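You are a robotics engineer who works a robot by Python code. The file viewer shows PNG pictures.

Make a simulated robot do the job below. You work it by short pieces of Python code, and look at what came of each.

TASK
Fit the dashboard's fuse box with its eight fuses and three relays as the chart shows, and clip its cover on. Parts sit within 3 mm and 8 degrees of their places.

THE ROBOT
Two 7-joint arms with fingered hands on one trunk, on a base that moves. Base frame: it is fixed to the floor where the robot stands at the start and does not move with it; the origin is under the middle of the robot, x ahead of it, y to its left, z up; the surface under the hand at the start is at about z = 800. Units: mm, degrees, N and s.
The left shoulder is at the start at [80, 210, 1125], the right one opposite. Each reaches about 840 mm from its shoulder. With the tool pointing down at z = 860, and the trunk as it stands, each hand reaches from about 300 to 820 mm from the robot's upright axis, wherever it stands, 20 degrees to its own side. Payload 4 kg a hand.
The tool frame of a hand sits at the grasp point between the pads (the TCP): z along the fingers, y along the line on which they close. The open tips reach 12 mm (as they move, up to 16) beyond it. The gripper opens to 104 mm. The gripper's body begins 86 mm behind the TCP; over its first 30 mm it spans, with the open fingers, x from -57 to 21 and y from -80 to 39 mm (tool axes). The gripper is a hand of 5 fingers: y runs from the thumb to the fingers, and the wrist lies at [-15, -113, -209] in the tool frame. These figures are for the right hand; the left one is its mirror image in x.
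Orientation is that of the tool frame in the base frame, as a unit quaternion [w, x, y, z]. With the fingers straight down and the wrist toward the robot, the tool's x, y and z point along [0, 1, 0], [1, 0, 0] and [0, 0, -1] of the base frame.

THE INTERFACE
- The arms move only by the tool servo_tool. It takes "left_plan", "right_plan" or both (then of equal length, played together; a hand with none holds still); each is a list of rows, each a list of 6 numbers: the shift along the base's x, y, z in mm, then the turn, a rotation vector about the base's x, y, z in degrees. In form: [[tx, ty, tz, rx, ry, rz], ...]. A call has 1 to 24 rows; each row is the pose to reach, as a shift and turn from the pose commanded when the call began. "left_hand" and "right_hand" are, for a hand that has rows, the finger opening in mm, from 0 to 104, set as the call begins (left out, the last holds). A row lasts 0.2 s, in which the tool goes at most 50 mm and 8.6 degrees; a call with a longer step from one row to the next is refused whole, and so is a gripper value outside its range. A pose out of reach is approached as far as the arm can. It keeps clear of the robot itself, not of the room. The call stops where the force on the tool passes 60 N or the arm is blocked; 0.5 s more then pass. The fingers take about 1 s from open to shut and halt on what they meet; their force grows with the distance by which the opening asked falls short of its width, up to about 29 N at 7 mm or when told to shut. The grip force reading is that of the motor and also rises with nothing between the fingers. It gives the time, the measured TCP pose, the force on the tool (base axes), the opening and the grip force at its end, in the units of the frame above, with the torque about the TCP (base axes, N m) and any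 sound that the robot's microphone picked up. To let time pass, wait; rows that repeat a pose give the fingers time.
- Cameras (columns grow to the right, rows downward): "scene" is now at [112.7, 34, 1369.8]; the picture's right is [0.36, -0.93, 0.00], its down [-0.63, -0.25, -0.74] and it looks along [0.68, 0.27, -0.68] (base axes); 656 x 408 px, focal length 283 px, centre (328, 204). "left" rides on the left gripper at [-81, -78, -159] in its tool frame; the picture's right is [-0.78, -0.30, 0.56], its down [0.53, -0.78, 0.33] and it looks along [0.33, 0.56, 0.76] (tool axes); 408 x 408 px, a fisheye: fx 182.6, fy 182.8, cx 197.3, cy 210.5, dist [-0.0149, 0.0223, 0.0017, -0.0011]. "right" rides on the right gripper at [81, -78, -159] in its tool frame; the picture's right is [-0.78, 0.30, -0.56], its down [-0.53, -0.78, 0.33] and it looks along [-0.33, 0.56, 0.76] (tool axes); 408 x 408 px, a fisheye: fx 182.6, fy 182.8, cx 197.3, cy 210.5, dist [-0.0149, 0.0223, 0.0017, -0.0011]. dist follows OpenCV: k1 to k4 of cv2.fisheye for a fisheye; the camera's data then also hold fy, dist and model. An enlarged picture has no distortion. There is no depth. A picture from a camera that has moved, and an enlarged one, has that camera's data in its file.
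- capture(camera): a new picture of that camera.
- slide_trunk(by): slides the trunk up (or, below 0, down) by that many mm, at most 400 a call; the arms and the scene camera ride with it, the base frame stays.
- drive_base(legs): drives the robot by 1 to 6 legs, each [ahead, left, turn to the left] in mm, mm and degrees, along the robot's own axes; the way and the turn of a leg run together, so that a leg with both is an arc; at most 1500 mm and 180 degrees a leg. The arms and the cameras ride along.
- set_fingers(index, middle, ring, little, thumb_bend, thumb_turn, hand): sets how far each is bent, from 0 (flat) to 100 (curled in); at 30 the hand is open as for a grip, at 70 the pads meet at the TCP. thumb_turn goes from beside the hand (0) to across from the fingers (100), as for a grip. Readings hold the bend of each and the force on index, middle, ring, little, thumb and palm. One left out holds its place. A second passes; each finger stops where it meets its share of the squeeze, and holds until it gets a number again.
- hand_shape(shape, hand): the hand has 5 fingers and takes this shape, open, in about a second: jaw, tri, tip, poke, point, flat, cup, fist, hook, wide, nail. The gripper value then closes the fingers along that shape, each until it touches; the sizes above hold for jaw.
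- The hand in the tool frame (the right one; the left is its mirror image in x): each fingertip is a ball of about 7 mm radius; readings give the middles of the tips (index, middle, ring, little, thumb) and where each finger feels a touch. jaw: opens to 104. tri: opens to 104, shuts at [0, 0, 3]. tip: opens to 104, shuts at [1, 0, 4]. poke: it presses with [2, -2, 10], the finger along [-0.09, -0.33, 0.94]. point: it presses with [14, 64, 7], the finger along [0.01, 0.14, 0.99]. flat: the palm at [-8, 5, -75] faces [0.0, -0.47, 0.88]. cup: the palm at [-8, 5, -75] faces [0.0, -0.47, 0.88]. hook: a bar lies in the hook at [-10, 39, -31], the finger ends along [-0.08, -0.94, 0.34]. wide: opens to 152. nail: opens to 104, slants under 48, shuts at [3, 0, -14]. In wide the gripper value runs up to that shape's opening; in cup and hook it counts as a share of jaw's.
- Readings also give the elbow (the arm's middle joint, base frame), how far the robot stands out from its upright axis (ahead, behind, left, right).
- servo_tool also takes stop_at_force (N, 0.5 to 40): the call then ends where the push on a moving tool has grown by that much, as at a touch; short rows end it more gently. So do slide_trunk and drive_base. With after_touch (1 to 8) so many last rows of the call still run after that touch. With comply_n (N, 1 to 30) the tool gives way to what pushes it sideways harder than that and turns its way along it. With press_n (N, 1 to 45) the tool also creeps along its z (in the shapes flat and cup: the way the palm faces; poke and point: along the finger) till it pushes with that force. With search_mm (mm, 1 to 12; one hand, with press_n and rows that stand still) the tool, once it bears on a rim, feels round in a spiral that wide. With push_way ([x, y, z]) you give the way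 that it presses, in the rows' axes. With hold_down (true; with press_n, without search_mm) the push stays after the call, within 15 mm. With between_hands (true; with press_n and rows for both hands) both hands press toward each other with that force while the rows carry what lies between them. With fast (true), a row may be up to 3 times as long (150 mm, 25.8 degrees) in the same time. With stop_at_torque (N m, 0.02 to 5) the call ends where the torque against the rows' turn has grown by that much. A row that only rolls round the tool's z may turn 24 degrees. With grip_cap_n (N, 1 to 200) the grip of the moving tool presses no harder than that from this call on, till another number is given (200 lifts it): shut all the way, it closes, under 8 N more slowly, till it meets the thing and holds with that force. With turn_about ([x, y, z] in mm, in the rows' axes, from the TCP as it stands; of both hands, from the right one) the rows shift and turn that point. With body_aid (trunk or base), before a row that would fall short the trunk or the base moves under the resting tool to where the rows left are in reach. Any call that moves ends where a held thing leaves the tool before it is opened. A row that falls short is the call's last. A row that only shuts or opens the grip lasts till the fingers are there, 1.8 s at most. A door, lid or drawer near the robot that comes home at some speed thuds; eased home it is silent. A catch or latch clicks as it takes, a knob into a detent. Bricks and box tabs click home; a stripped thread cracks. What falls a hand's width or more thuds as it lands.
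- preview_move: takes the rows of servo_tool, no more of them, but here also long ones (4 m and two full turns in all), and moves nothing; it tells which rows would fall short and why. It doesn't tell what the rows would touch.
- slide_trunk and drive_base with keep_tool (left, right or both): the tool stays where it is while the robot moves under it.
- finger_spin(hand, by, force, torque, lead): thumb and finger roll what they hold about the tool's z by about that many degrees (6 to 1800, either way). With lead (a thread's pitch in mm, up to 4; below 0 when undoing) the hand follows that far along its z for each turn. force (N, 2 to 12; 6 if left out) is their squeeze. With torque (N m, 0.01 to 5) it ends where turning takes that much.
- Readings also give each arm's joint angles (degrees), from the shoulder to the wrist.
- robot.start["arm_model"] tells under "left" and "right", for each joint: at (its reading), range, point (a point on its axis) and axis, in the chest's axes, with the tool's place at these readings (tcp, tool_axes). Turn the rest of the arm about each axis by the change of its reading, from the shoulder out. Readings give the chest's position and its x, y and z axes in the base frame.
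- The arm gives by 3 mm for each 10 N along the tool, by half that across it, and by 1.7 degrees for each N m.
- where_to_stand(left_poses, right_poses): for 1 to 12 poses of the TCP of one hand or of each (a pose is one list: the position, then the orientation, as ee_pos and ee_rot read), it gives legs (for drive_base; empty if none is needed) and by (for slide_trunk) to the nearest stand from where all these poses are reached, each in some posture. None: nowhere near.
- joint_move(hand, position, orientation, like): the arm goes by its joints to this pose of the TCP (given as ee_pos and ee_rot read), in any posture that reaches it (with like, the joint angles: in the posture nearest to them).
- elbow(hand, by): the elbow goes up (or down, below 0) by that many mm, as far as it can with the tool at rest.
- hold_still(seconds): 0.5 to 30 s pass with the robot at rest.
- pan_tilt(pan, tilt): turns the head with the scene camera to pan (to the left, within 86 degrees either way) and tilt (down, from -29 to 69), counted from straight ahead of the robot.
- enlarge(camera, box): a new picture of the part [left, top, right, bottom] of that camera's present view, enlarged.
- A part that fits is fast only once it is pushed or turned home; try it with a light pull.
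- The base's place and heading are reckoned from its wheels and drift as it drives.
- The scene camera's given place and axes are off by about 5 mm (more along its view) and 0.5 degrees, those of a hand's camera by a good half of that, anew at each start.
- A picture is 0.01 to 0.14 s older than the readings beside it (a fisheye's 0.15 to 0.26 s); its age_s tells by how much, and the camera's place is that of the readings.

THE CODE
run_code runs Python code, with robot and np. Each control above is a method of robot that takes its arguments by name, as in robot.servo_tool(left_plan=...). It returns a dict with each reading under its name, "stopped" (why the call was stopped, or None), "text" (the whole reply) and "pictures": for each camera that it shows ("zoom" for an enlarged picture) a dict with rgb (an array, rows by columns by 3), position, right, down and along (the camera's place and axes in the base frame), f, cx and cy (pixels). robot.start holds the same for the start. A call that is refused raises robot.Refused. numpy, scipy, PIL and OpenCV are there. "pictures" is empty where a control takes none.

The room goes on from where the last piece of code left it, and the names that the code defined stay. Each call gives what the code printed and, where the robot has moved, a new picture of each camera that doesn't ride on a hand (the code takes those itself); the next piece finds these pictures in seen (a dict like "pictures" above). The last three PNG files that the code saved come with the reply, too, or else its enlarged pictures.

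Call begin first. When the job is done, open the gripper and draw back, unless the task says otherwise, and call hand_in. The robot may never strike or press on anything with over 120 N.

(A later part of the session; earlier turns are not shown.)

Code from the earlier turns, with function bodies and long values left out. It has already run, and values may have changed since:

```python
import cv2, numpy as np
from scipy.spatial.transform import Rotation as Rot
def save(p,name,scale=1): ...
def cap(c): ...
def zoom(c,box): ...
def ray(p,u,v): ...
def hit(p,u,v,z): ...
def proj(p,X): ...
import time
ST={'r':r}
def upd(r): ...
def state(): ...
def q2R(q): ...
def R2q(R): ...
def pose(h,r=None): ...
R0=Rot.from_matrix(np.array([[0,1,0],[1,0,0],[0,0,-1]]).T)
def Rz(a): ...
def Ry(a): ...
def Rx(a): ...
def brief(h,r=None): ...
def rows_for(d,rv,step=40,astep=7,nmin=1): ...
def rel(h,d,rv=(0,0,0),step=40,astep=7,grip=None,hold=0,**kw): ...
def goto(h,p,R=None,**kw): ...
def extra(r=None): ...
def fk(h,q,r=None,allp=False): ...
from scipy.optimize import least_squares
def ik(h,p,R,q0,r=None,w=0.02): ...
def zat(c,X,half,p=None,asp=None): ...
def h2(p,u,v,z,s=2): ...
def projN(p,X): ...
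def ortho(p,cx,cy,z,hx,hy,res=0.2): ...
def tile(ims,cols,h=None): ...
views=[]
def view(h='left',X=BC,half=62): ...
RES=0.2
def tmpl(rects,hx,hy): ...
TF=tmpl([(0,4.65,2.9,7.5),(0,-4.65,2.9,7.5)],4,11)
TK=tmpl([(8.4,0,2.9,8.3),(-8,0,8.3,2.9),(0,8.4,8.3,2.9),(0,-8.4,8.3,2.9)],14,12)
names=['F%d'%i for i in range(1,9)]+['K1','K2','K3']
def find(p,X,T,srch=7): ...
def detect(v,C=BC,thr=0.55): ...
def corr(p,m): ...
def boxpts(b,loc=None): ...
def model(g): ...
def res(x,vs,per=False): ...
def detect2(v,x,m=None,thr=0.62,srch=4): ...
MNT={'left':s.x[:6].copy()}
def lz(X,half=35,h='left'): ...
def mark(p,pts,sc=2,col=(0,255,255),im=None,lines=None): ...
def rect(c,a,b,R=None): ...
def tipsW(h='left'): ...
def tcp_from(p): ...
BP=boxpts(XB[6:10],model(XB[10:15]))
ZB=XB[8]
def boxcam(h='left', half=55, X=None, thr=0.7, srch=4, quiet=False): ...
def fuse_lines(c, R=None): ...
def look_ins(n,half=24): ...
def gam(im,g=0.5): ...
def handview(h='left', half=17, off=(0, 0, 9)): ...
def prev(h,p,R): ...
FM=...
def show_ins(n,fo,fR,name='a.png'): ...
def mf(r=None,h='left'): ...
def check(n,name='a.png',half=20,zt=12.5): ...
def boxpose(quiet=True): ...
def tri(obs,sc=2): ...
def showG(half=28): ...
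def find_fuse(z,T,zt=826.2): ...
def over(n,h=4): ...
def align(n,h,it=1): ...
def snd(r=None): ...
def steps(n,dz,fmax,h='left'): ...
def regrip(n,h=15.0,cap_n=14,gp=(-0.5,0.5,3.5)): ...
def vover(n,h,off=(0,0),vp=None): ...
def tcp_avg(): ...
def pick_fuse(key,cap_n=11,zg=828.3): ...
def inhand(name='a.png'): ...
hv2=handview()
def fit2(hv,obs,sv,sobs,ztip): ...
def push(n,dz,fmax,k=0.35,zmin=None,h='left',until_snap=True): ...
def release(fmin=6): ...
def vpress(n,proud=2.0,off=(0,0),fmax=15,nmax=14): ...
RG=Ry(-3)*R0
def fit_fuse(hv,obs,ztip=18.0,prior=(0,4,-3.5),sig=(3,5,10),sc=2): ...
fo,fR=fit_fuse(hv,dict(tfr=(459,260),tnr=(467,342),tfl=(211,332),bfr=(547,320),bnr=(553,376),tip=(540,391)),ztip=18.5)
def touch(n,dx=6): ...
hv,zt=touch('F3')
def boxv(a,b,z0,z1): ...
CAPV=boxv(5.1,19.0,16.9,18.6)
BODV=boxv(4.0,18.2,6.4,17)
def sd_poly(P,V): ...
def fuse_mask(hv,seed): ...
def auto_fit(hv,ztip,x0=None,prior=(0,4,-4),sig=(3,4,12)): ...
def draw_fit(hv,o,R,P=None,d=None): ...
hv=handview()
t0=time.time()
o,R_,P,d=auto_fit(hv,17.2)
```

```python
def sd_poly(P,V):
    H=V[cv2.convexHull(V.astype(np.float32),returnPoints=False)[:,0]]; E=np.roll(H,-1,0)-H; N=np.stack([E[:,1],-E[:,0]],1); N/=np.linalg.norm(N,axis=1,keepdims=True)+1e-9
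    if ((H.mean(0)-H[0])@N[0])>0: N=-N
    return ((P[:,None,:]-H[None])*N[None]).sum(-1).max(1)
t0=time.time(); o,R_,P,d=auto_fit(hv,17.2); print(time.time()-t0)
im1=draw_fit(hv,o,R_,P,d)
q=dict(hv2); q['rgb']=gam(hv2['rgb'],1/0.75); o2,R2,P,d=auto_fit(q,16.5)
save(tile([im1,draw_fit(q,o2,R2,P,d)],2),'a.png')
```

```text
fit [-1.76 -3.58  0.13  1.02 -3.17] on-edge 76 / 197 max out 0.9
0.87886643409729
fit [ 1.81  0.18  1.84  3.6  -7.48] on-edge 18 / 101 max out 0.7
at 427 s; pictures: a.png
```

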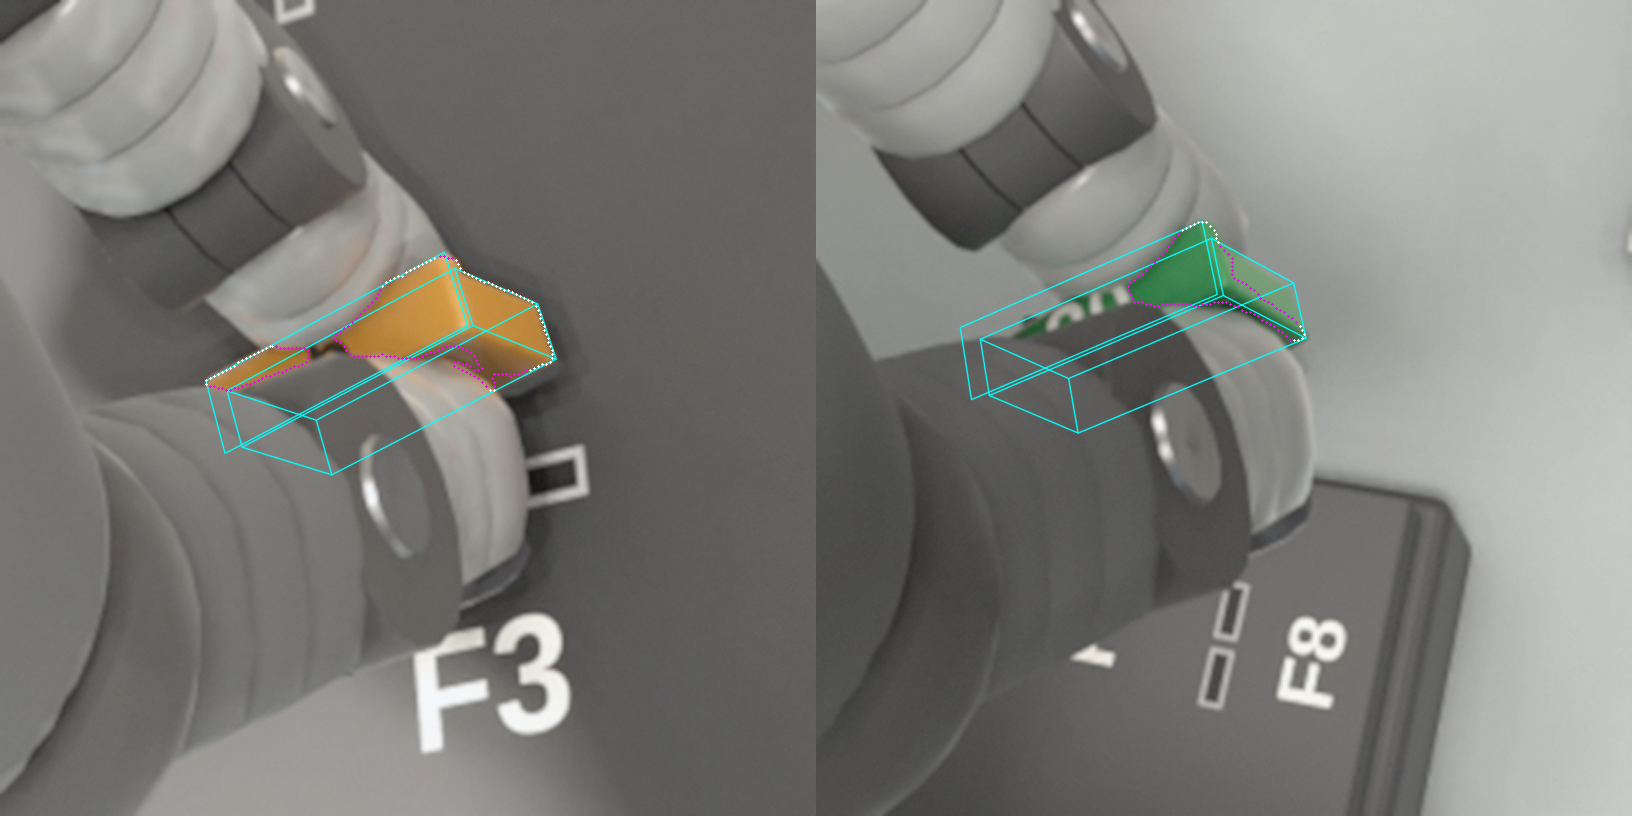

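```python
def fuse_mask(hv,seed):
    im=cv2.GaussianBlur(hv['rgb'].astype(np.float32),(0,0),0.8); ch=im/(im.sum(-1,keepdims=True)+6); ch-=ch.mean(-1,keepdims=True)
    sat=np.linalg.norm(ch,axis=-1); u,v=map(int,seed); win=np.s_[max(v-35,0):v+35,max(u-35,0):u+35]
    k=sat[win]>=np.percentile(sat[win],85); ref=np.median(ch[win][k],0)
    s=(ch@ref)/(ref@ref)
    lin=(im-im.mean(-1,keepdims=True))@ref/np.linalg.norm(ref); l0=np.median(lin[win][k])
    m=(((s>0.42)&(lin>0.2*l0))|((s>0.22)&(lin>0.6*l0))).astype(np.uint8); m=cv2.morphologyEx(m,cv2.MORPH_OPEN,np.ones((3,3)))
    box=np.zeros_like(m); box[max(v-70,0):v+90,max(u-150,0):u+90]=1; m*=box
    n,lab,st,_=cv2.connectedComponentsWithStats(m); keep=[i for i in range(1,n) if st[i,4]>50]
    return np.isin(lab,keep).astype(np.uint8)
def measure(n,zt):
    global fo,fR
    t,R,p,m=boxpose(); hv=handview(); fo,fR,P,d=auto_fit(hv,zt)
    e=t+R.apply(fo)-BP[n]; er=(R*fR).as_rotvec(degrees=True); print('tips-slot',e,'rot',er)
    return e,er,t,R,draw_fit(hv,fo,fR,P,d)
def align2(n,zt,hs=(3,1.8,1.5)):
    ims=[]
    for h in hs:
        e,er,t,R,im=measure(n,zt)
        Rt=fR.inv() if np.linalg.norm(er)>1.2 else R
        d=BP[n]+[0,0,h]-Rt.apply(fo)-t
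        rel('left',d,(Rt*R.inv()).as_rotvec(degrees=True),step=4,astep=3,hold=4)
    e,er,t,R,im=measure(n,zt); save(im,'a.png'); return e
e=align2('F3',17.2)
```

```text
fit [-1.83 -3.65  0.33  1.28 -3.08] on-edge 82 / 179 max out 0.8
tips-slot [ 5.11 -2.54  1.99] rot [-1.29 -1.97 11.83]
fit [-1.36 -3.68  0.57  1.49 -4.89] on-edge 83 / 179 max out 0.8
tips-slot [-0.24  0.84  3.41] rot [ 0.34 -0.07 -1.72]
fit [-1.51 -3.63  0.13  1.48 -4.35] on-edge 81 / 181 max out 1.0
tips-slot [-0.41  0.48  1.32] rot [-0.09 -0.06  0.33]
fit [-1.33 -3.65  0.79  1.37 -5.02] on-edge 84 / 182 max out 1.0
tips-slot [-0.48  0.29  1.75] rot [ 0.58 -0.15 -0.34]
at 433 s; pictures: scene, a.png
```

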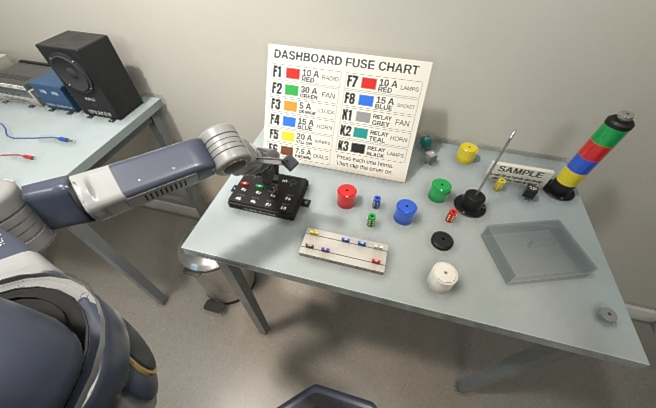

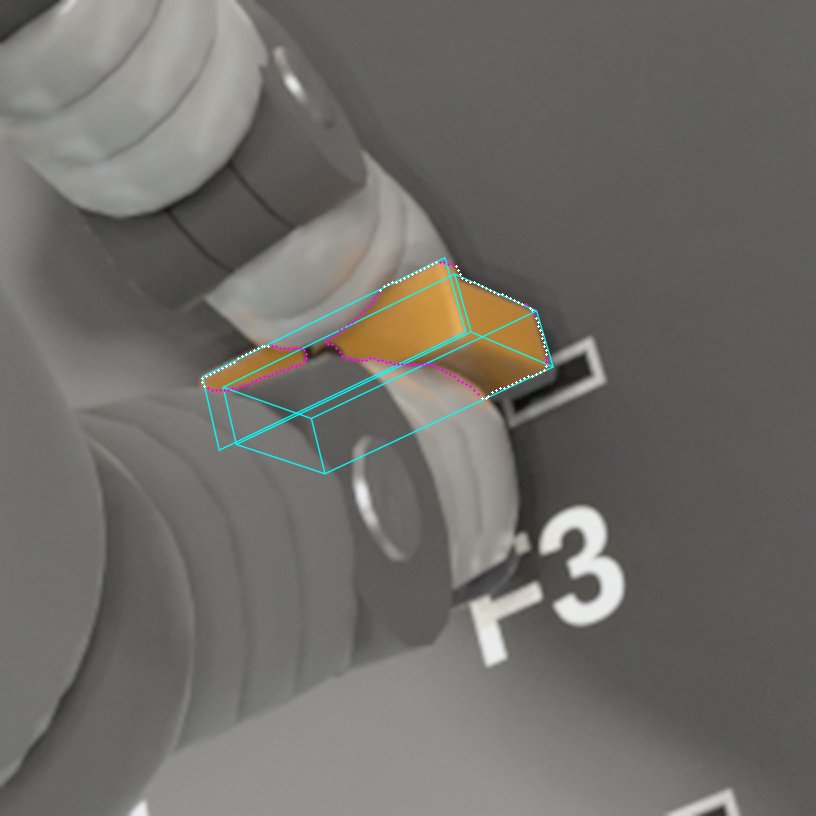

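```python
def insert(n,e,fmax=10,hmin=12.6):
    t0,R,p,m=boxpose(); tgt=t0[:2]-e[:2]
    rel('left',[-e[0]*.7,-e[1]*.7,-1.0],hold=3)
    for i in range(14):
        t,R,p,m=boxpose(); lat=np.clip(0.6*(tgt-t[:2]),-0.5,0.5); f=mf(); ff=ST['r']['left_finger forces']
        print(i,'F',f,'h %.1f'%(t[2]-ZB),'lat',tgt-t[:2],ff[0],ff[4])
        if f[2]>fmax or t[2]-ZB<hmin: break
        if f[2]>3.5 and (t+R.apply(fo))[2]-ZB>-0.9: print('not entering'); return None
        r=rel('left',[lat[0],lat[1],-1.2],hold=2)
        if snd(): print(snd()); return True
    return False
ok=insert('F3',e)
if ok is not None:
    release(); z=check('F3')
else: measure('F3',17.2)
```

```text
0 F [ 0.06  0.19 -0.1 ] h 19.0 lat [ 0.48 -0.29] 10.6 10.5
1 F [-1.22  0.16  1.22] h 17.8 lat [-0.51 -0.97] 9.7 11.1
2 F [-1.11  1.12  2.15] h 16.9 lat [-0.38  0.29] 9.7 11.1
3 F [-0.73  0.51  2.75] h 16.4 lat [-0.01 -0.12] 10.0 10.7
4 F [-0.63  0.73  4.28] h 15.7 lat [0.05 0.3 ] 10.4 10.8
5 F [-0.47  0.67  4.9 ] h 15.5 lat [0.18 0.06] 10.5 10.8
6 F [-1.8   0.76  8.16] h 14.6 lat [-0.3   0.49] 10.5 12.8
7 F [-1.32 -0.08  8.75] h 14.2 lat [-0.03 -0.07] 11.3 12.6
8 F [-1.09 -0.93 10.43] h 13.8 lat [ 0.23 -0.31] 12.1 12.7
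unload [-0.82 -0.81  7.75] []
unload [-0.83 -0.28  5.37] []
[-0.06  0.09 -0.04] []
feat ['F4', 'F6', 'F7', 'F8', 'K3'] corr [ 0.03  0.49 -0.04  0.03 -0.04 -0.05] res 0.13
at 450 s; pictures: scene, a.png
```

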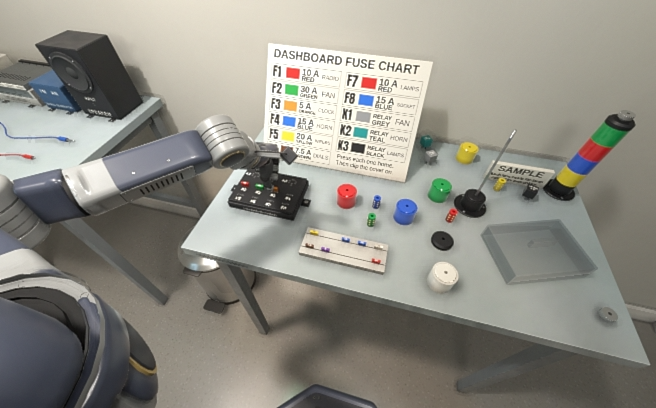

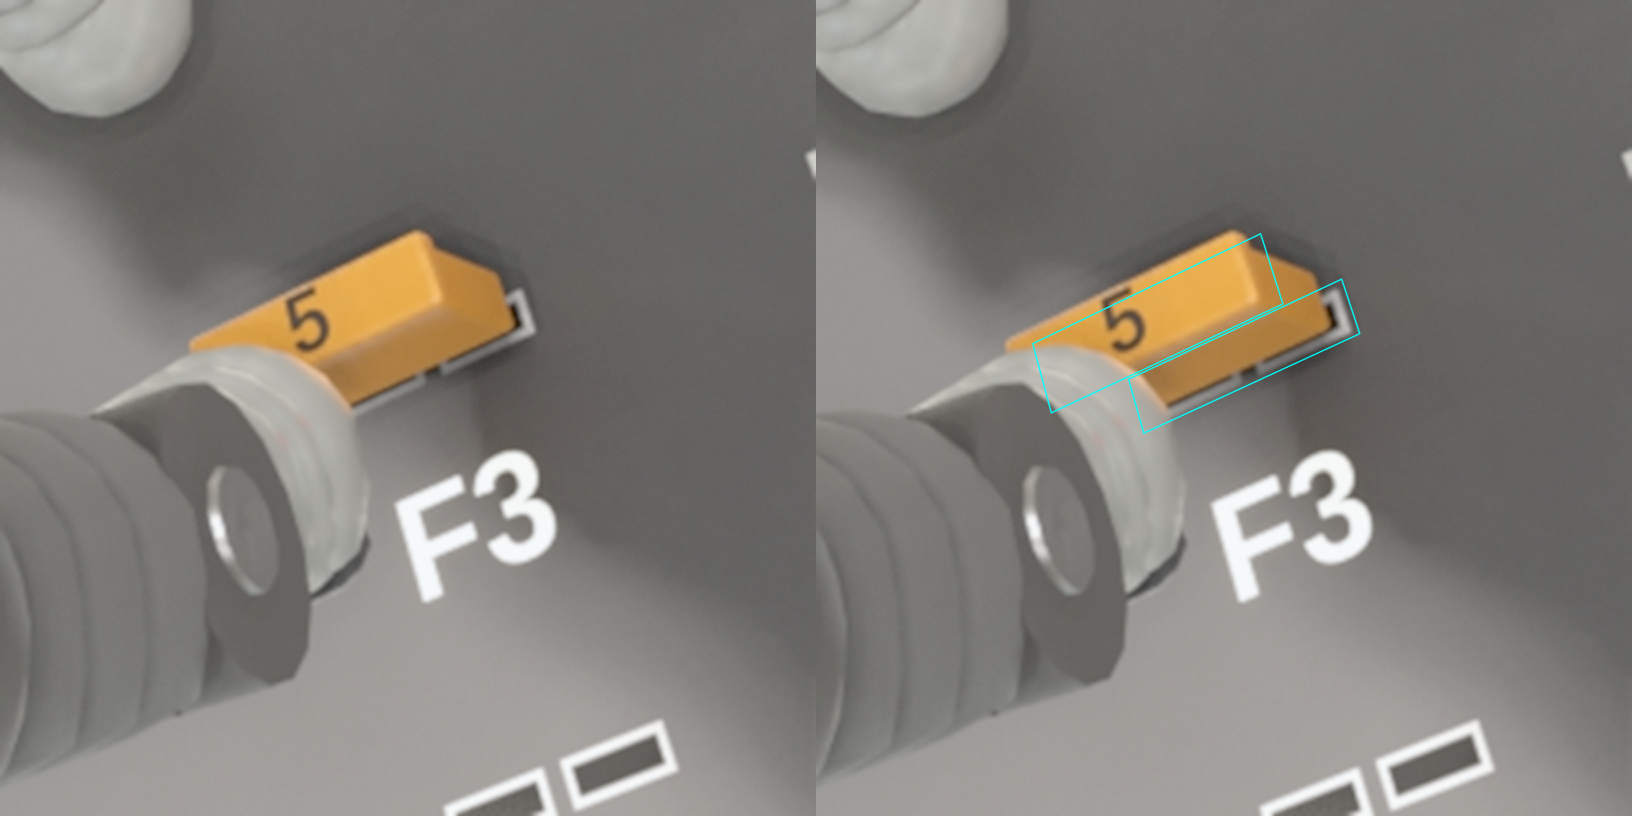

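```python
def regrip(n,h=16.5,cap_n=10,gp=(-0.5,-0.5,4.5),off=(0,0)):
    Rr=Ry(-2)*Rz(2)*R0
    t,R,p,m=boxpose(); g=t+Rr.apply(gp); B=BP[n]+[off[0],off[1],0]
    rel('left',[B[0]-g[0],B[1]-g[1],0],(Rr*R.inv()).as_rotvec(degrees=True),hold=1)
    rel('left',[0,0,ZB+h+3-t[2]],step=6,hold=4)
    t,R,p,m=boxpose(); g=t+R.apply(gp)
    rel('left',[B[0]-g[0],B[1]-g[1],ZB+h-t[2]],hold=4); print(mf())
    r=rel('left',[0,0,0],grip=0,hold=6,grip_cap_n=cap_n); print('grip',mf(),r['left_finger forces'],r['left_fingertips'][0],r['left_fingertips'][4])
    t,R,p,m=boxpose(); print('tcp',t-BP[n])
regrip('F3',17,off=(-0.3,0))
e,er,t,R,im=measure('F3',19.5); save(im,'b.png')
```

```text
[0.04 0.31 0.06]
grip [-0.04  0.45  0.19] [9.6, 0.1, 0.0, 0.0, 9.8, 0.0] [-3.5, 6.8, 4.2] [0.1, -7.9, 3.1]
tcp [ 0.01  0.22 17.86]
fit [ 0.01 -1.    1.85  6.51 -2.23] on-edge 69 / 175 max out 1.4
tips-slot [-0.36  0.01 -1.71] rot [ 1.36  4.58 -0.18]
at 458 s; pictures: scene, b.png
```

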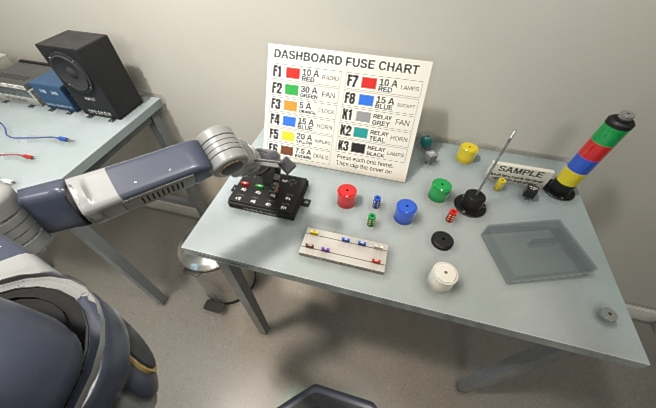

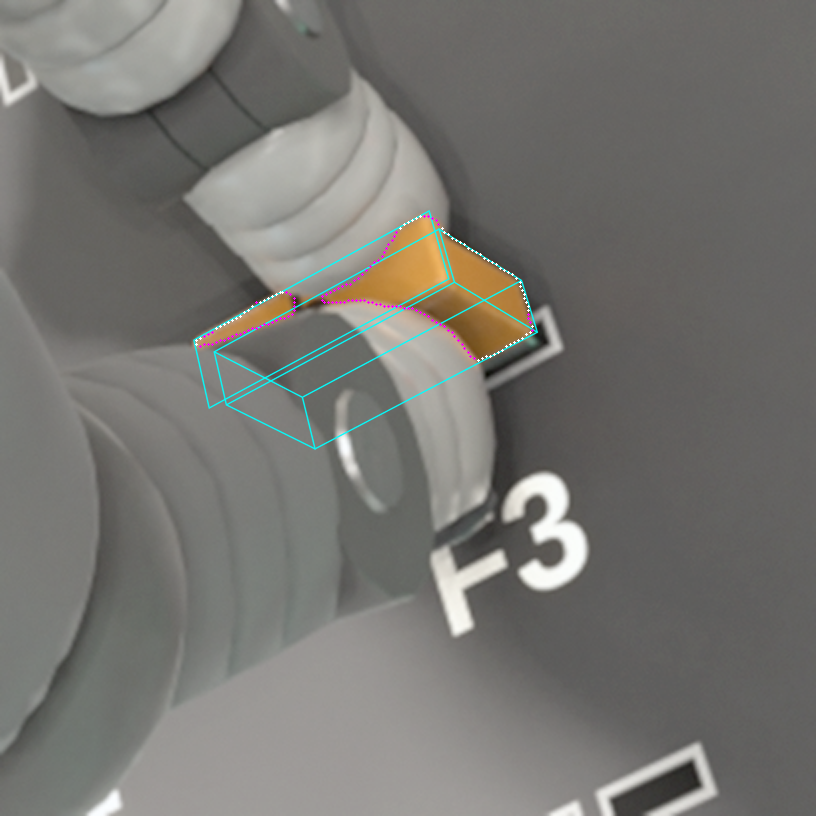

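```python
ok=insert('F3',np.array([0.8,0,0]),fmax=14); print(ok)
e,er,t,R,im=measure('F3',18); save(im,'b.png')
if ok is not None:
    release(); z=check('F3')
```

```text
0 F [-0.12  0.02  0.29] h 17.9 lat [-0.61 -0.41] 9.5 9.2
1 F [ 0.66 -0.09  2.67] h 17.5 lat [-0.59  0.18] 9.7 9.3
2 F [ 1.14 -0.21  3.77] h 16.6 lat [-0.02  0.68] 10.2 9.1
3 F [ 1.22 -0.08  4.97] h 16.1 lat [-0.06  0.57] 10.3 9.4
4 F [1.18 0.   5.35] h 15.7 lat [0.33 0.76] 10.6 9.1
5 F [ 1.13 -0.96  7.14] h 15.1 lat [0.32 0.43] 10.8 9.3
6 F [ 0.24 -1.4   9.04] h 14.6 lat [-0.24  0.21] 10.5 10.4
7 F [ 0.5  -1.75 10.19] h 14.2 lat [-0.11  0.4 ] 10.9 10.6
8 F [ 0.65 -2.14  9.48] h 12.4 lat [0.04 1.06] 12.2 10.9
False
fit [ 2.72  0.72 10.01  3.01 -1.81] on-edge 84 / 201 max out 2.8
tips-slot [ 0.8   1.13 -5.9 ] rot [9.47 0.9  0.2 ]
unload [ 1.39 -3.27  6.1 ] []
unload [ 1.86 -3.18  3.71] []
[-0.44  0.32 -0.11] []
feat ['F4', 'F6', 'F7', 'F8', 'K3'] corr [ 1.04  1.35 -0.06 -0.03  0.01  0.  ] res 0.12
at 476 s; pictures: scene, b.png, a.png
```

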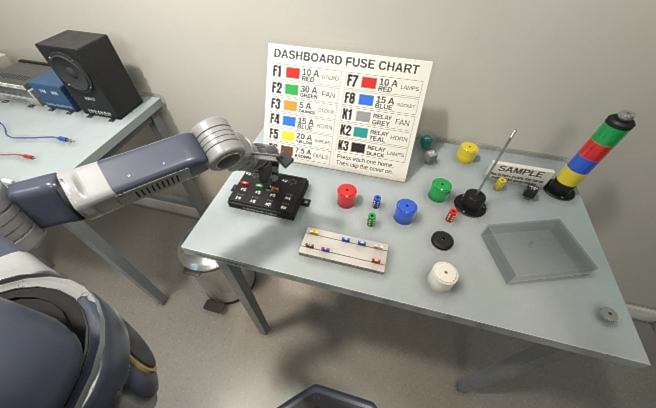

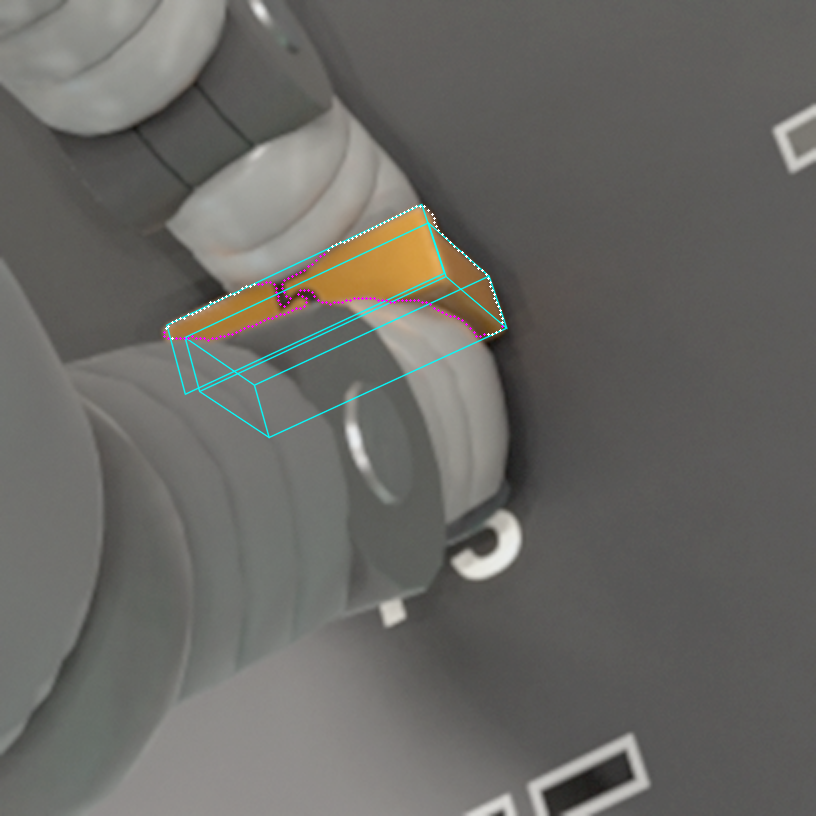

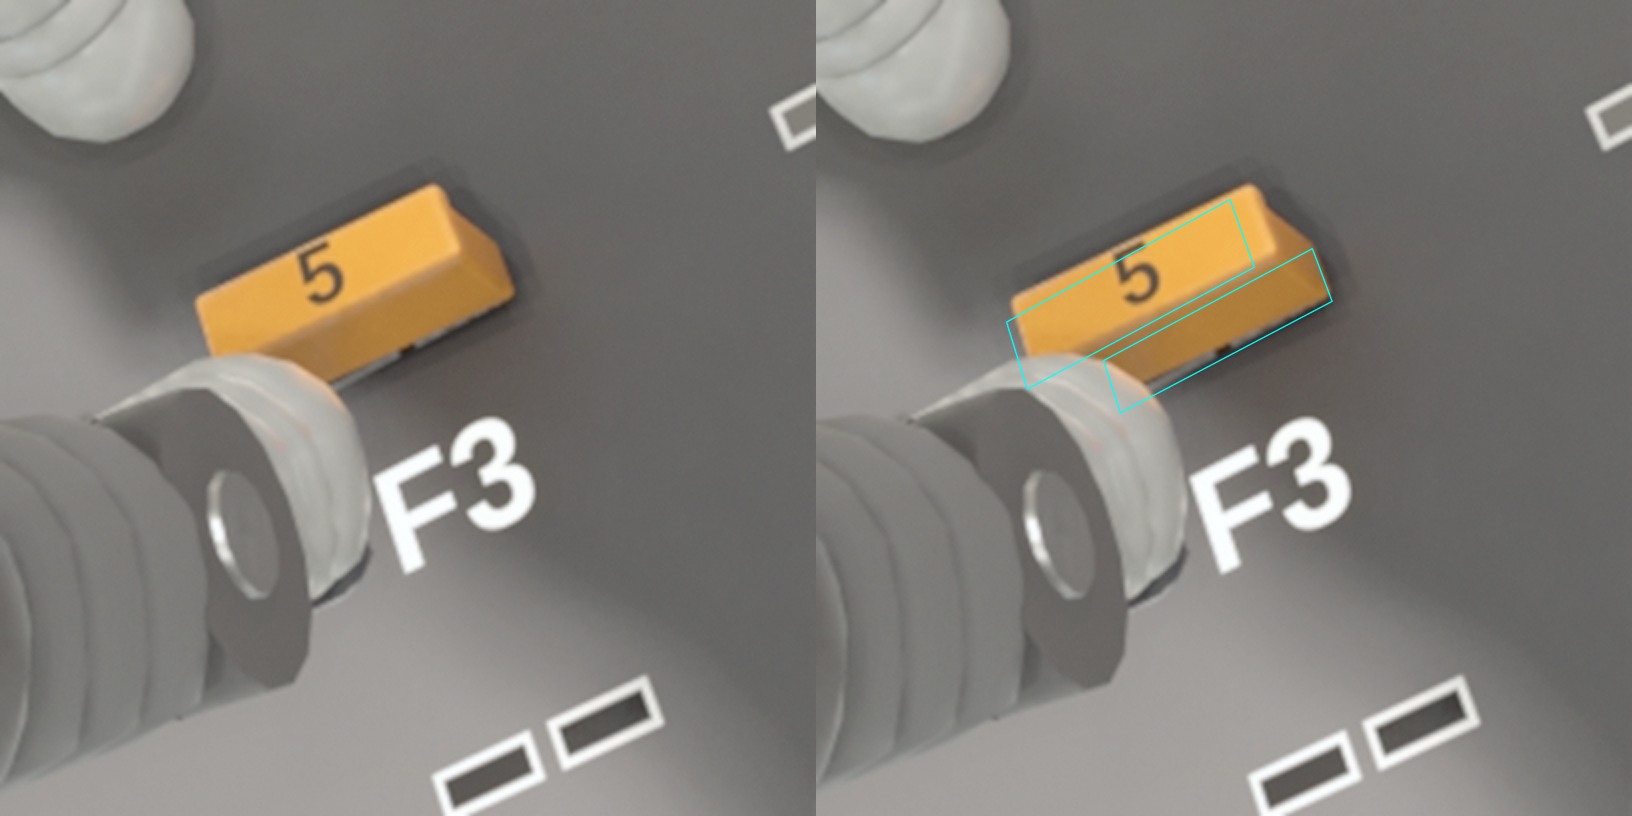

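```python
vpress('F3',2.0,(-0.2,1.0))
```

```text
[-2.6, 2.9, 3.9] [-0.1, -6.3, 3.6]
d [ 1.35 -0.22 -6.93]
d [ 0.24  0.4  -1.45]
0 [-0.2  -0.29 -0.16] [645.2, 651.1, 858.2] 0.0 0.1 []
1 [ 0.05 -0.08  0.23] [646.4, 652.0, 857.0] 0.1 0.0 []
2 [-0.35 -0.34  2.38] [644.7, 650.9, 854.8] 0.1 0.0 []
3 [-0.26 -0.31  3.33] [645.0, 650.9, 854.6] 0.0 0.0 []
4 [-0.63  0.    5.07] [644.5, 651.2, 854.4] 0.0 0.2 []
5 [-0.73  0.44  6.2 ] [644.6, 652.3, 854.0] 0.0 0.1 []
6 [-0.95  0.5   7.03] [644.5, 652.0, 853.6] 0.0 0.1 []
7 [-0.98  1.25  7.5 ] [644.2, 651.6, 853.6] 0.1 13.6 []
8 [-1.3   1.88  8.92] [644.4, 651.7, 852.2] 0.0 14.0 ['heard: snap']
0 [-1.42  1.68 10.99] [644.0, 651.9, 852.4] 0.0 16.7 []
feat ['F4', 'F6', 'F7', 'F8', 'K3'] corr [-0.14  0.29 -0.58  0.04 -0.09 -0.05] res 0.11
[-0.25  1.17 17.62]
feat ['F4', 'F6', 'F7', 'F8', 'K3'] corr [ 0.62  0.26 -1.7  -0.01 -0.01  0.05] res 0.09
at 496 s; pictures: scene, a.png
```

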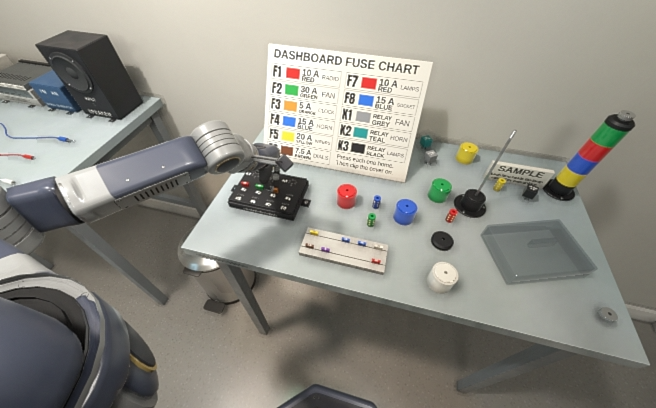

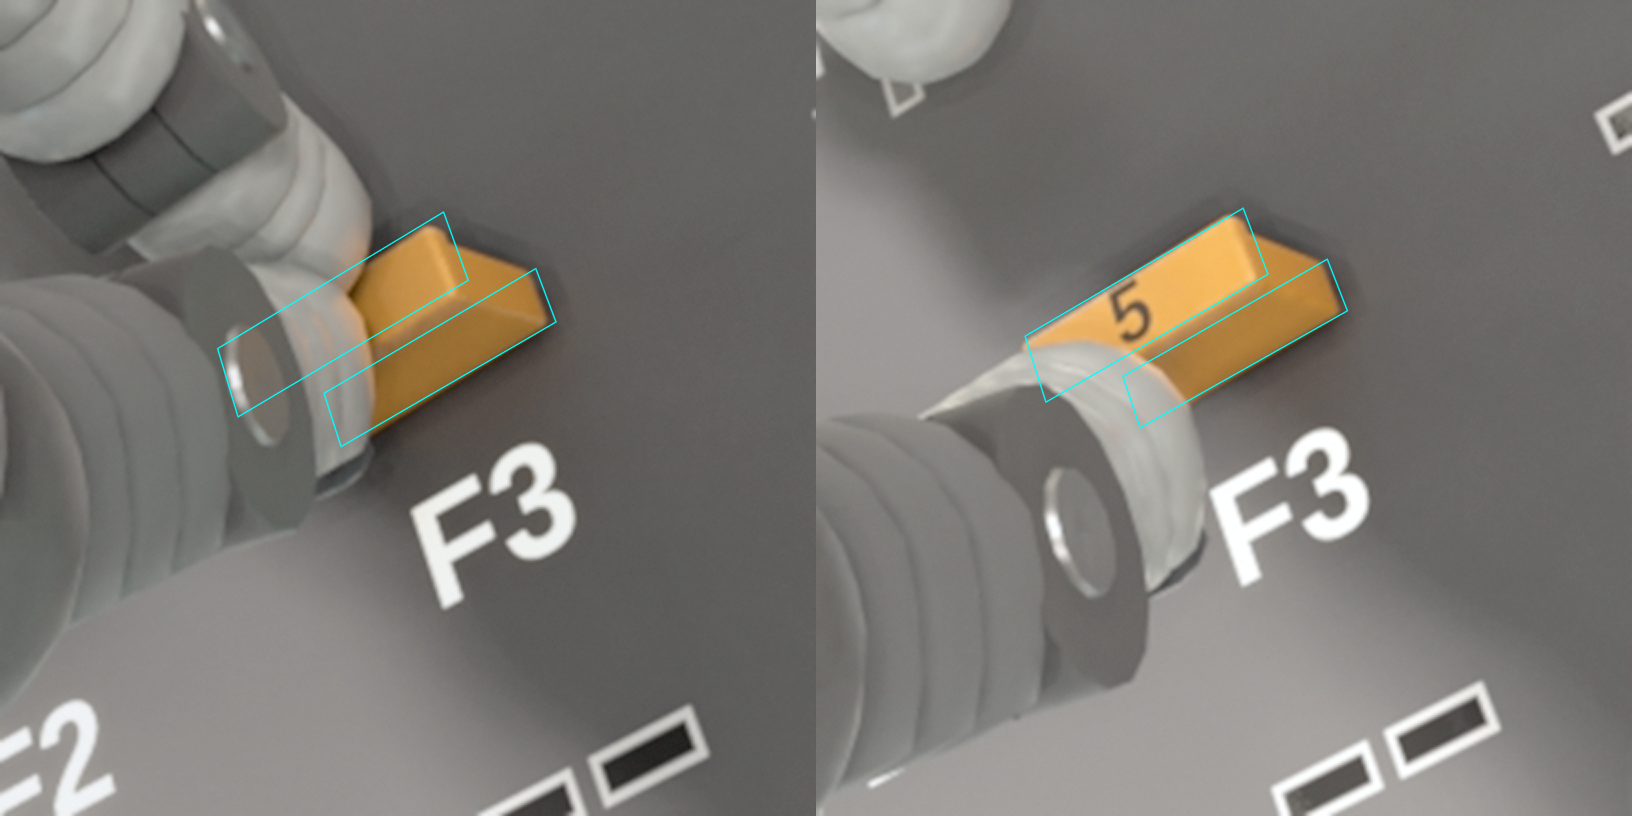

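```python
def touch2(n,dx=5,zt=17.5):
    global fo,fR
    goto('left',BP[n]+[dx,0,62],RG)
    goto('left',BP[n]+[dx+2,0,36 if n in('F5','F6','F7','F8') else 28],RG,step=12,hold=3)
    for h in((16,3) if n in('F5','F6','F7','F8') else (3,)):
        e,er,t,R,im=measure(n,zt); Rt=fR.inv()
        d=BP[n]+[dx,0,h]-Rt.apply(fo)-t
        rel('left',d,(Rt*R.inv()).as_rotvec(degrees=True),step=4,astep=3,hold=4)
    for i in range(10):
        if mf()[2]>0.7: break
        rel('left',[0,0,-0.8],hold=3)
    f=mf(); print('touch',i,f)
    e,er,t,R,im=measure(n,zt); zt=zt+e[2]+0.25*f[2]; print('ztip',zt)
    rel('left',[0,0,3],hold=2); save(im,'b.png')
    return zt
pick_fuse('b2',cap_n=10,zg=827.2)
zt=touch2('F4'); e=align2('F4',zt)
```

```text
fuse [556.25 408.3  826.2 ] d [  2.3    0.36 -22.03]
fuse [555.85 407.3  826.2 ] d [ 0.37  0.21 -6.03]
down [ 0.81 -0.29  2.23] 827.8400079271973
adj [ 0.05 -0.25 -0.11] 828.2956365212151
grip 3.2 [8.2, 0.0, 0.1, 0.0, 9.9, 0.1] [-0.8, 7.7, 2.8] [0.3, -7.0, 1.4] [-0.76 -0.01 -0.12]
tcp z 827.8772609058317
lift 3.2 [8.9, 0.0, 0.0, 0.1, 9.0, 0.0] [-0.8, 6.5, 3.9] [0.3, -7.0, 1.4]
fit [-2.86 -0.16 -2.94  8.65 -2.14] on-edge 97 / 210 max out 1.0
tips-slot [ 7.05 -1.75  8.21] rot [-2.85  5.68 -2.23]
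touch 6 [-0.09  0.17  2.65]
fit [-2.9   0.61 -3.11  5.65 -0.44] on-edge 88 / 211 max out 0.7
tips-slot [ 5.62  0.02 -1.25] rot [-0.12 -3.14  1.84]
ztip 16.91070082274141
fit [-2.97 -0.05 -1.99  6.04 -0.93] on-edge 93 / 215 max out 0.8
tips-slot [ 4.8  -0.57  0.67] rot [ 0.94 -2.63  1.45]
fit [-2.67 -0.2  -1.63  5.23 -2.4 ] on-edge 83 / 207 max out 0.6
tips-slot [ 0.14 -0.22  3.67] rot [ 0.68 -0.63 -1.35]
fit [-2.61 -0.17 -1.35  5.15 -2.4 ] on-edge 85 / 207 max out 0.5
tips-slot [0.3  0.27 2.7 ] rot [ 0.4  -0.19 -0.33]
fit [-2.62 -0.27 -1.39  5.66 -1.36] on-edge 85 / 206 max out 0.6
tips-slot [-0.24  0.72  1.19] rot [0.3  0.28 0.67]
at 529 s; pictures: scene, b.png, a.png
```

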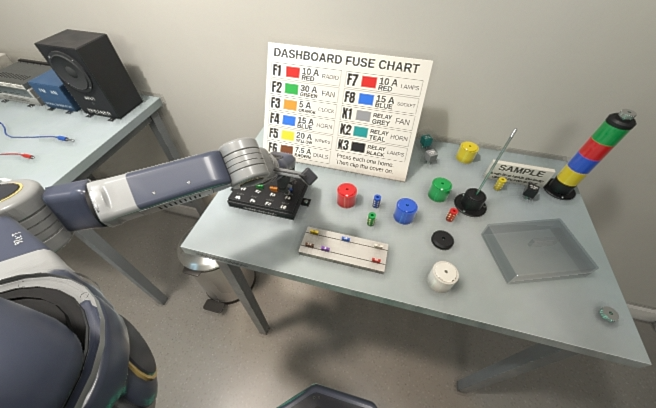

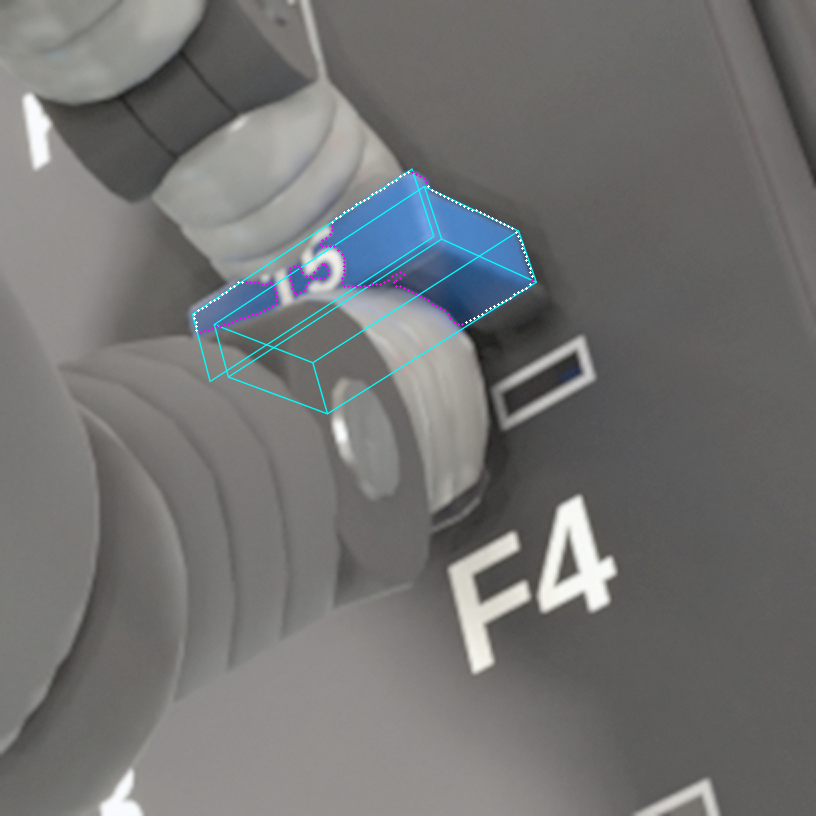

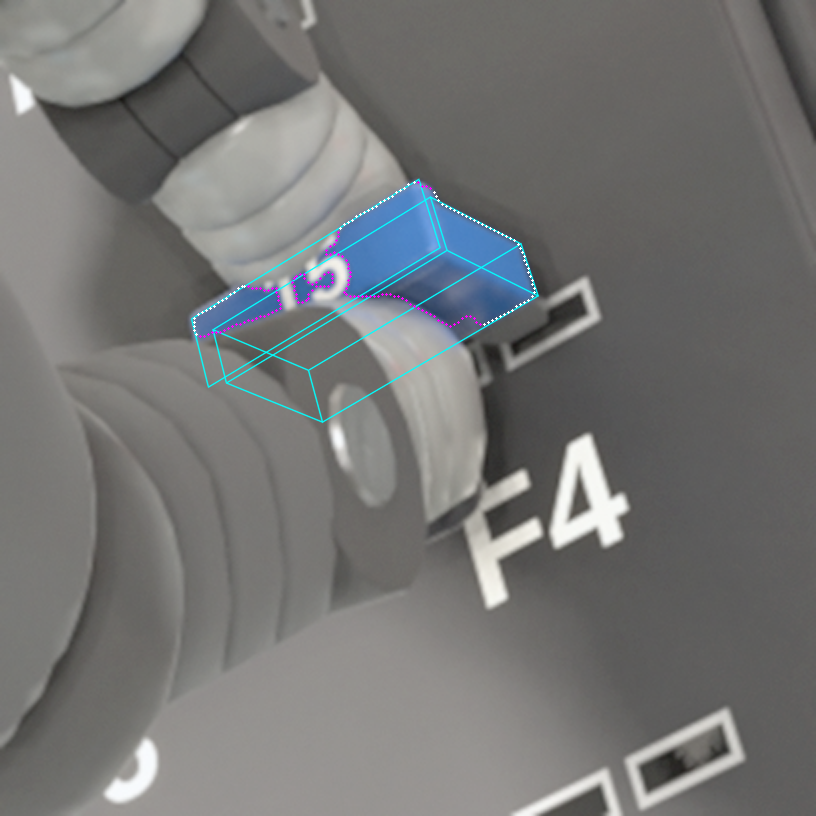

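```python
ok=insert('F4',e,fmax=13); print(ok)
e,er,t,R,im=measure('F4',zt-0.7); save(im,'b.png')
if ok is not None:
    release(); z=check('F4')
```

```text
0 F [-1.32 -0.06  0.74] h 18.1 lat [-0.25 -0.31] 8.6 9.8
1 F [-0.11  0.52  2.59] h 15.9 lat [-0.22 -0.35] 9.1 9.7
2 F [-0.4   0.68  3.01] h 15.7 lat [0.1  0.23] 9.2 9.7
3 F [0.06 0.18 2.6 ] h 15.5 lat [ 0.33 -0.15] 8.9 8.9
4 F [-1.47  0.84  4.52] h 14.8 lat [-0.34  0.02] 8.3 9.8
5 F [-0.02  1.18  6.1 ] h 13.9 lat [0.29 0.46] 9.2 9.3
6 F [0.2  0.71 6.98] h 13.7 lat [0.35 0.37] 9.5 9.5
7 F [-1.08  0.59  8.36] h 13.6 lat [0.07 0.39] 9.0 10.0
8 F [-1.14  0.89  9.6 ] h 12.7 lat [-0.09  0.18] 9.1 10.3
9 F [-1.36  0.91 11.15] h 12.5 lat [0.13 0.66] 9.2 11.5
False
fit [-1.63 -0.16  1.07  8.38 -1.26] on-edge 88 / 231 max out 1.4
tips-slot [-0.08  0.19 -3.69] rot [2.37 2.9  0.9 ]
unload [-1.12  0.43  6.92] []
unload [-0.11  0.07  5.  ] []
[ 0.28 -0.19  0.28] []
feat ['F7', 'F8'] corr [ 0.72 -0.61 -0.6   0.03  0.03  0.02] res 0.07
at 547 s; pictures: scene, b.png, a.png
```

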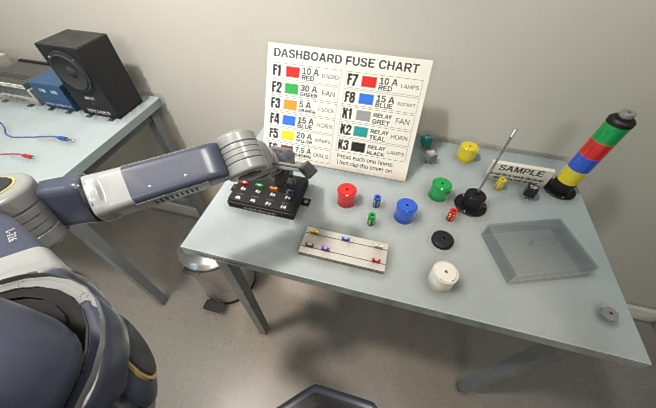

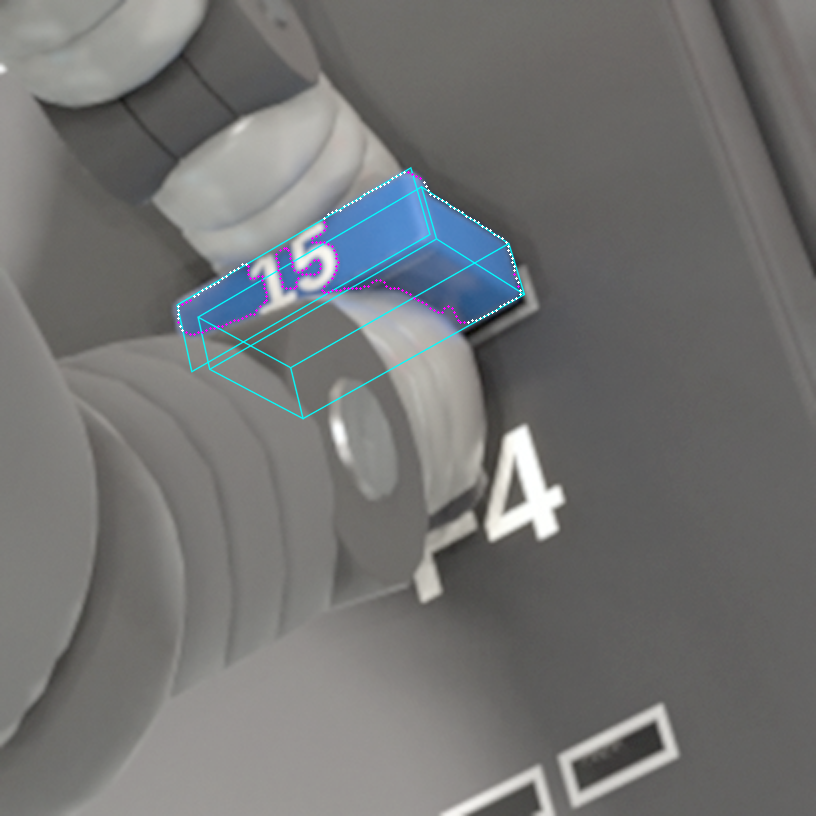

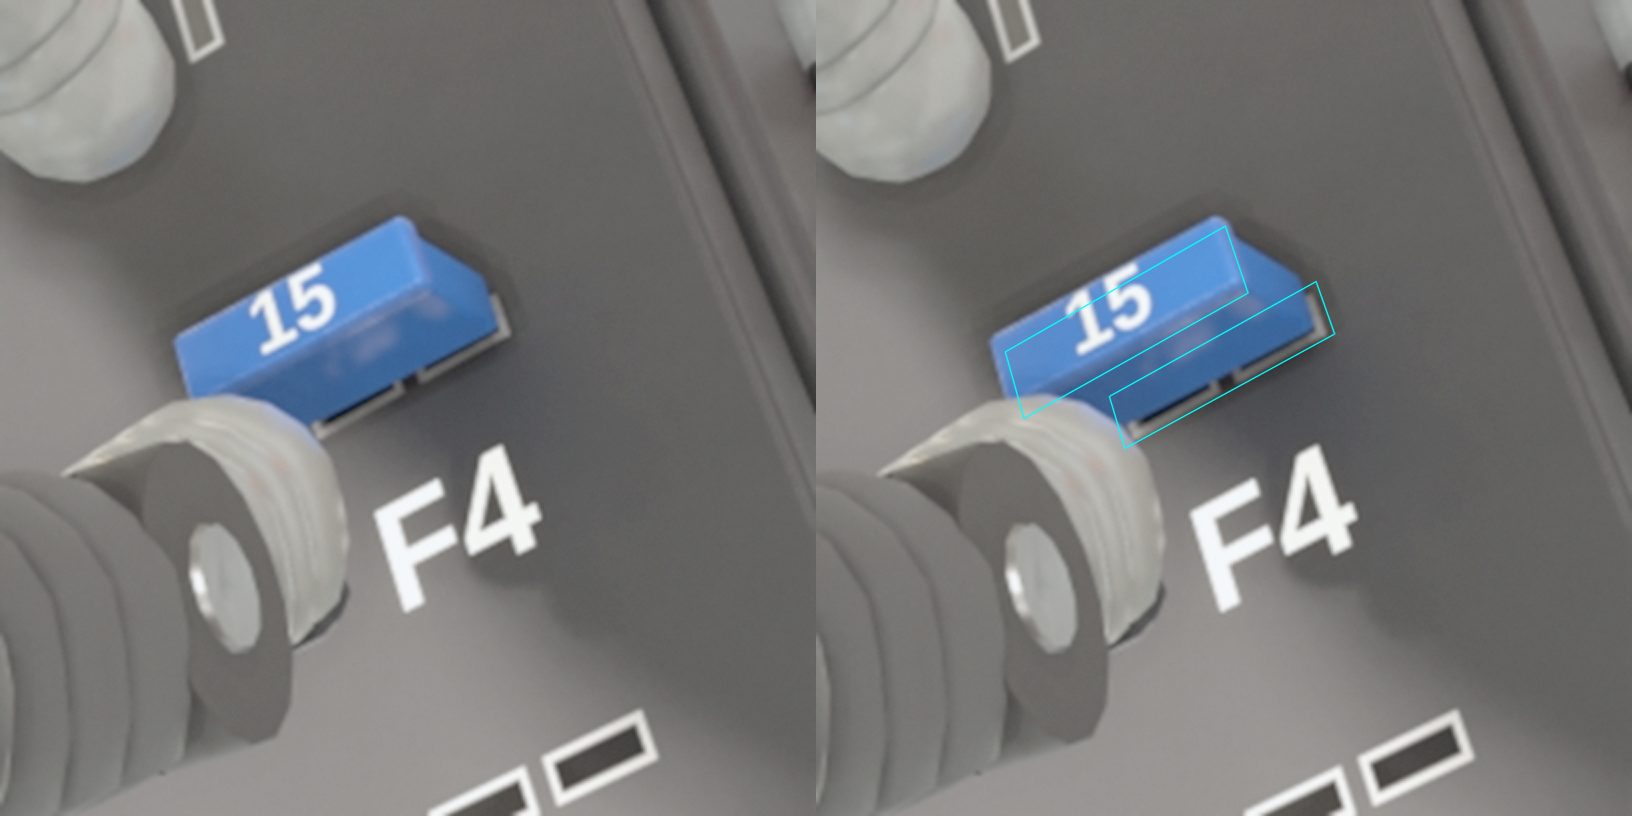

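```python
def viewcam(v):
    w=corr(v['z'],MNT['left'])
    def f(m):
        c=corr(w,m); return np.r_[np.concatenate([(hit(c,*uv,ZB)-BP[n])[:2] for n,uv in v['obs'].items()])/0.1,m[:3]/1.5,m[3:]/0.3]
    return corr(w,least_squares(f,np.zeros(6),loss='soft_l1').x)
refs=[viewcam(views[i]) for i in(0,2,12)]
LM={}; ims=[]
for n in names:
    c=BP[n]+([-12.6,0,0] if n[0]=='F' else [0,21.2,0]); hx,hy=(6,8) if n[0]=='F' else (6,8.4)
    gs=[np.log(ortho(w,c[0],c[1],ZB,hx+1e-6,hy+1e-6,RES).astype(np.float32).mean(2)+8) for w in refs]
    if n=='F8': gs=gs[:2]
    g=np.mean(gs,0); LM['L'+n]=(c,g.astype(np.float32)); ims.append(np.repeat(np.clip((g-3)*100,0,255).astype(np.uint8)[...,None],3,2))
    LM[n]=(BP[n],TF if n[0]=='F' else TK)
save(tile(ims,4),'b.png',2)
FILLED={'F1','F2','F3','F4'}
def boxcam(h='left',half=55,X=None,thr=0.78,srch=4,quiet=False):
    p=cap(h); X=(tcp_from(p) if h=='left' else tcp_fromR(p))[0]+[0,-15,-12] if X is None else X
    w=corr(zat(h,X,half,p),MNT[h]); obs={}
    for n,(c,T_) in LM.items():
        if n in FILLED: continue
        uv=projN(w,c)
        if not(18<uv[0]<390 and 18<uv[1]<390): continue
        Y,s_=find(w,c,T_,srch)
        if s_>(thr+0.07 if n[0]=='L' else thr): obs[n]=projN(w,Y)
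    def f(m):
        c=corr(w,m); return np.r_[np.concatenate([(hit(c,*uv,ZB)-LM[n][0])[:2] for n,uv in obs.items()]+[np.zeros(0)])/0.1,m[:3]/0.8,m[3:]/0.12]
    m=least_squares(f,np.zeros(6),loss='soft_l1').x
    if not quiet or len(obs)<3: print('feat',list(obs),'corr',m,'res',np.round(np.abs(f(m)[:-6]).max()*0.1,2) if obs else None)
    return p,m,corr(w,m)
boxcam()
vpress('F4',2.2,(0,0))
```

```text
feat ['LF4', 'F6', 'LF7', 'F7', 'LF8', 'F8'] corr [ 0.83 -0.7  -1.02  0.07 -0.02  0.02] res 0.19
[-2.0, 3.0, 3.6] [0.3, -7.1, 2.4]
d [ 2.5  -2.46 -6.12]
d [-0.77  1.36 -2.47]
0 [-0.41 -0.12  0.66] [645.7, 612.1, 855.5] 0.1 0.1 []
1 [ 0.31 -0.11  2.21] [644.7, 611.5, 856.1] 0.1 0.1 []
2 [-0.12  0.44  3.  ] [644.6, 611.2, 855.8] 0.1 0.1 []
3 [-0.51  0.74  4.96] [645.0, 610.0, 854.6] 0.0 0.0 []
4 [-0.01 -0.27  7.03] [644.9, 610.1, 854.3] 0.1 0.0 []
5 [-0.55 -0.6   8.69] [645.5, 610.3, 853.8] 0.1 0.0 []
6 [-0.33 -0.13 10.32] [645.2, 609.1, 854.4] 0.1 0.0 []
7 [-0.22  0.52  9.37] [645.4, 611.7, 850.6] 0.0 0.0 ['heard: snap']
0 [-0.44  0.39  8.94] [645.4, 611.7, 850.6] 0.0 0.0 []
feat ['LF4', 'LF7', 'F7', 'LF8', 'F8'] corr [ 1.16  1.42 -0.96 -0.06  0.02 -0.01] res 0.16
[-0.21  1.23 17.08]
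feat ['LF4', 'LF7', 'F7', 'LF8', 'F8'] corr [ 0.36  0.4  -0.54 -0.02 -0.   -0.01] res 0.15
at 566 s; pictures: scene, b.png, a.png
```

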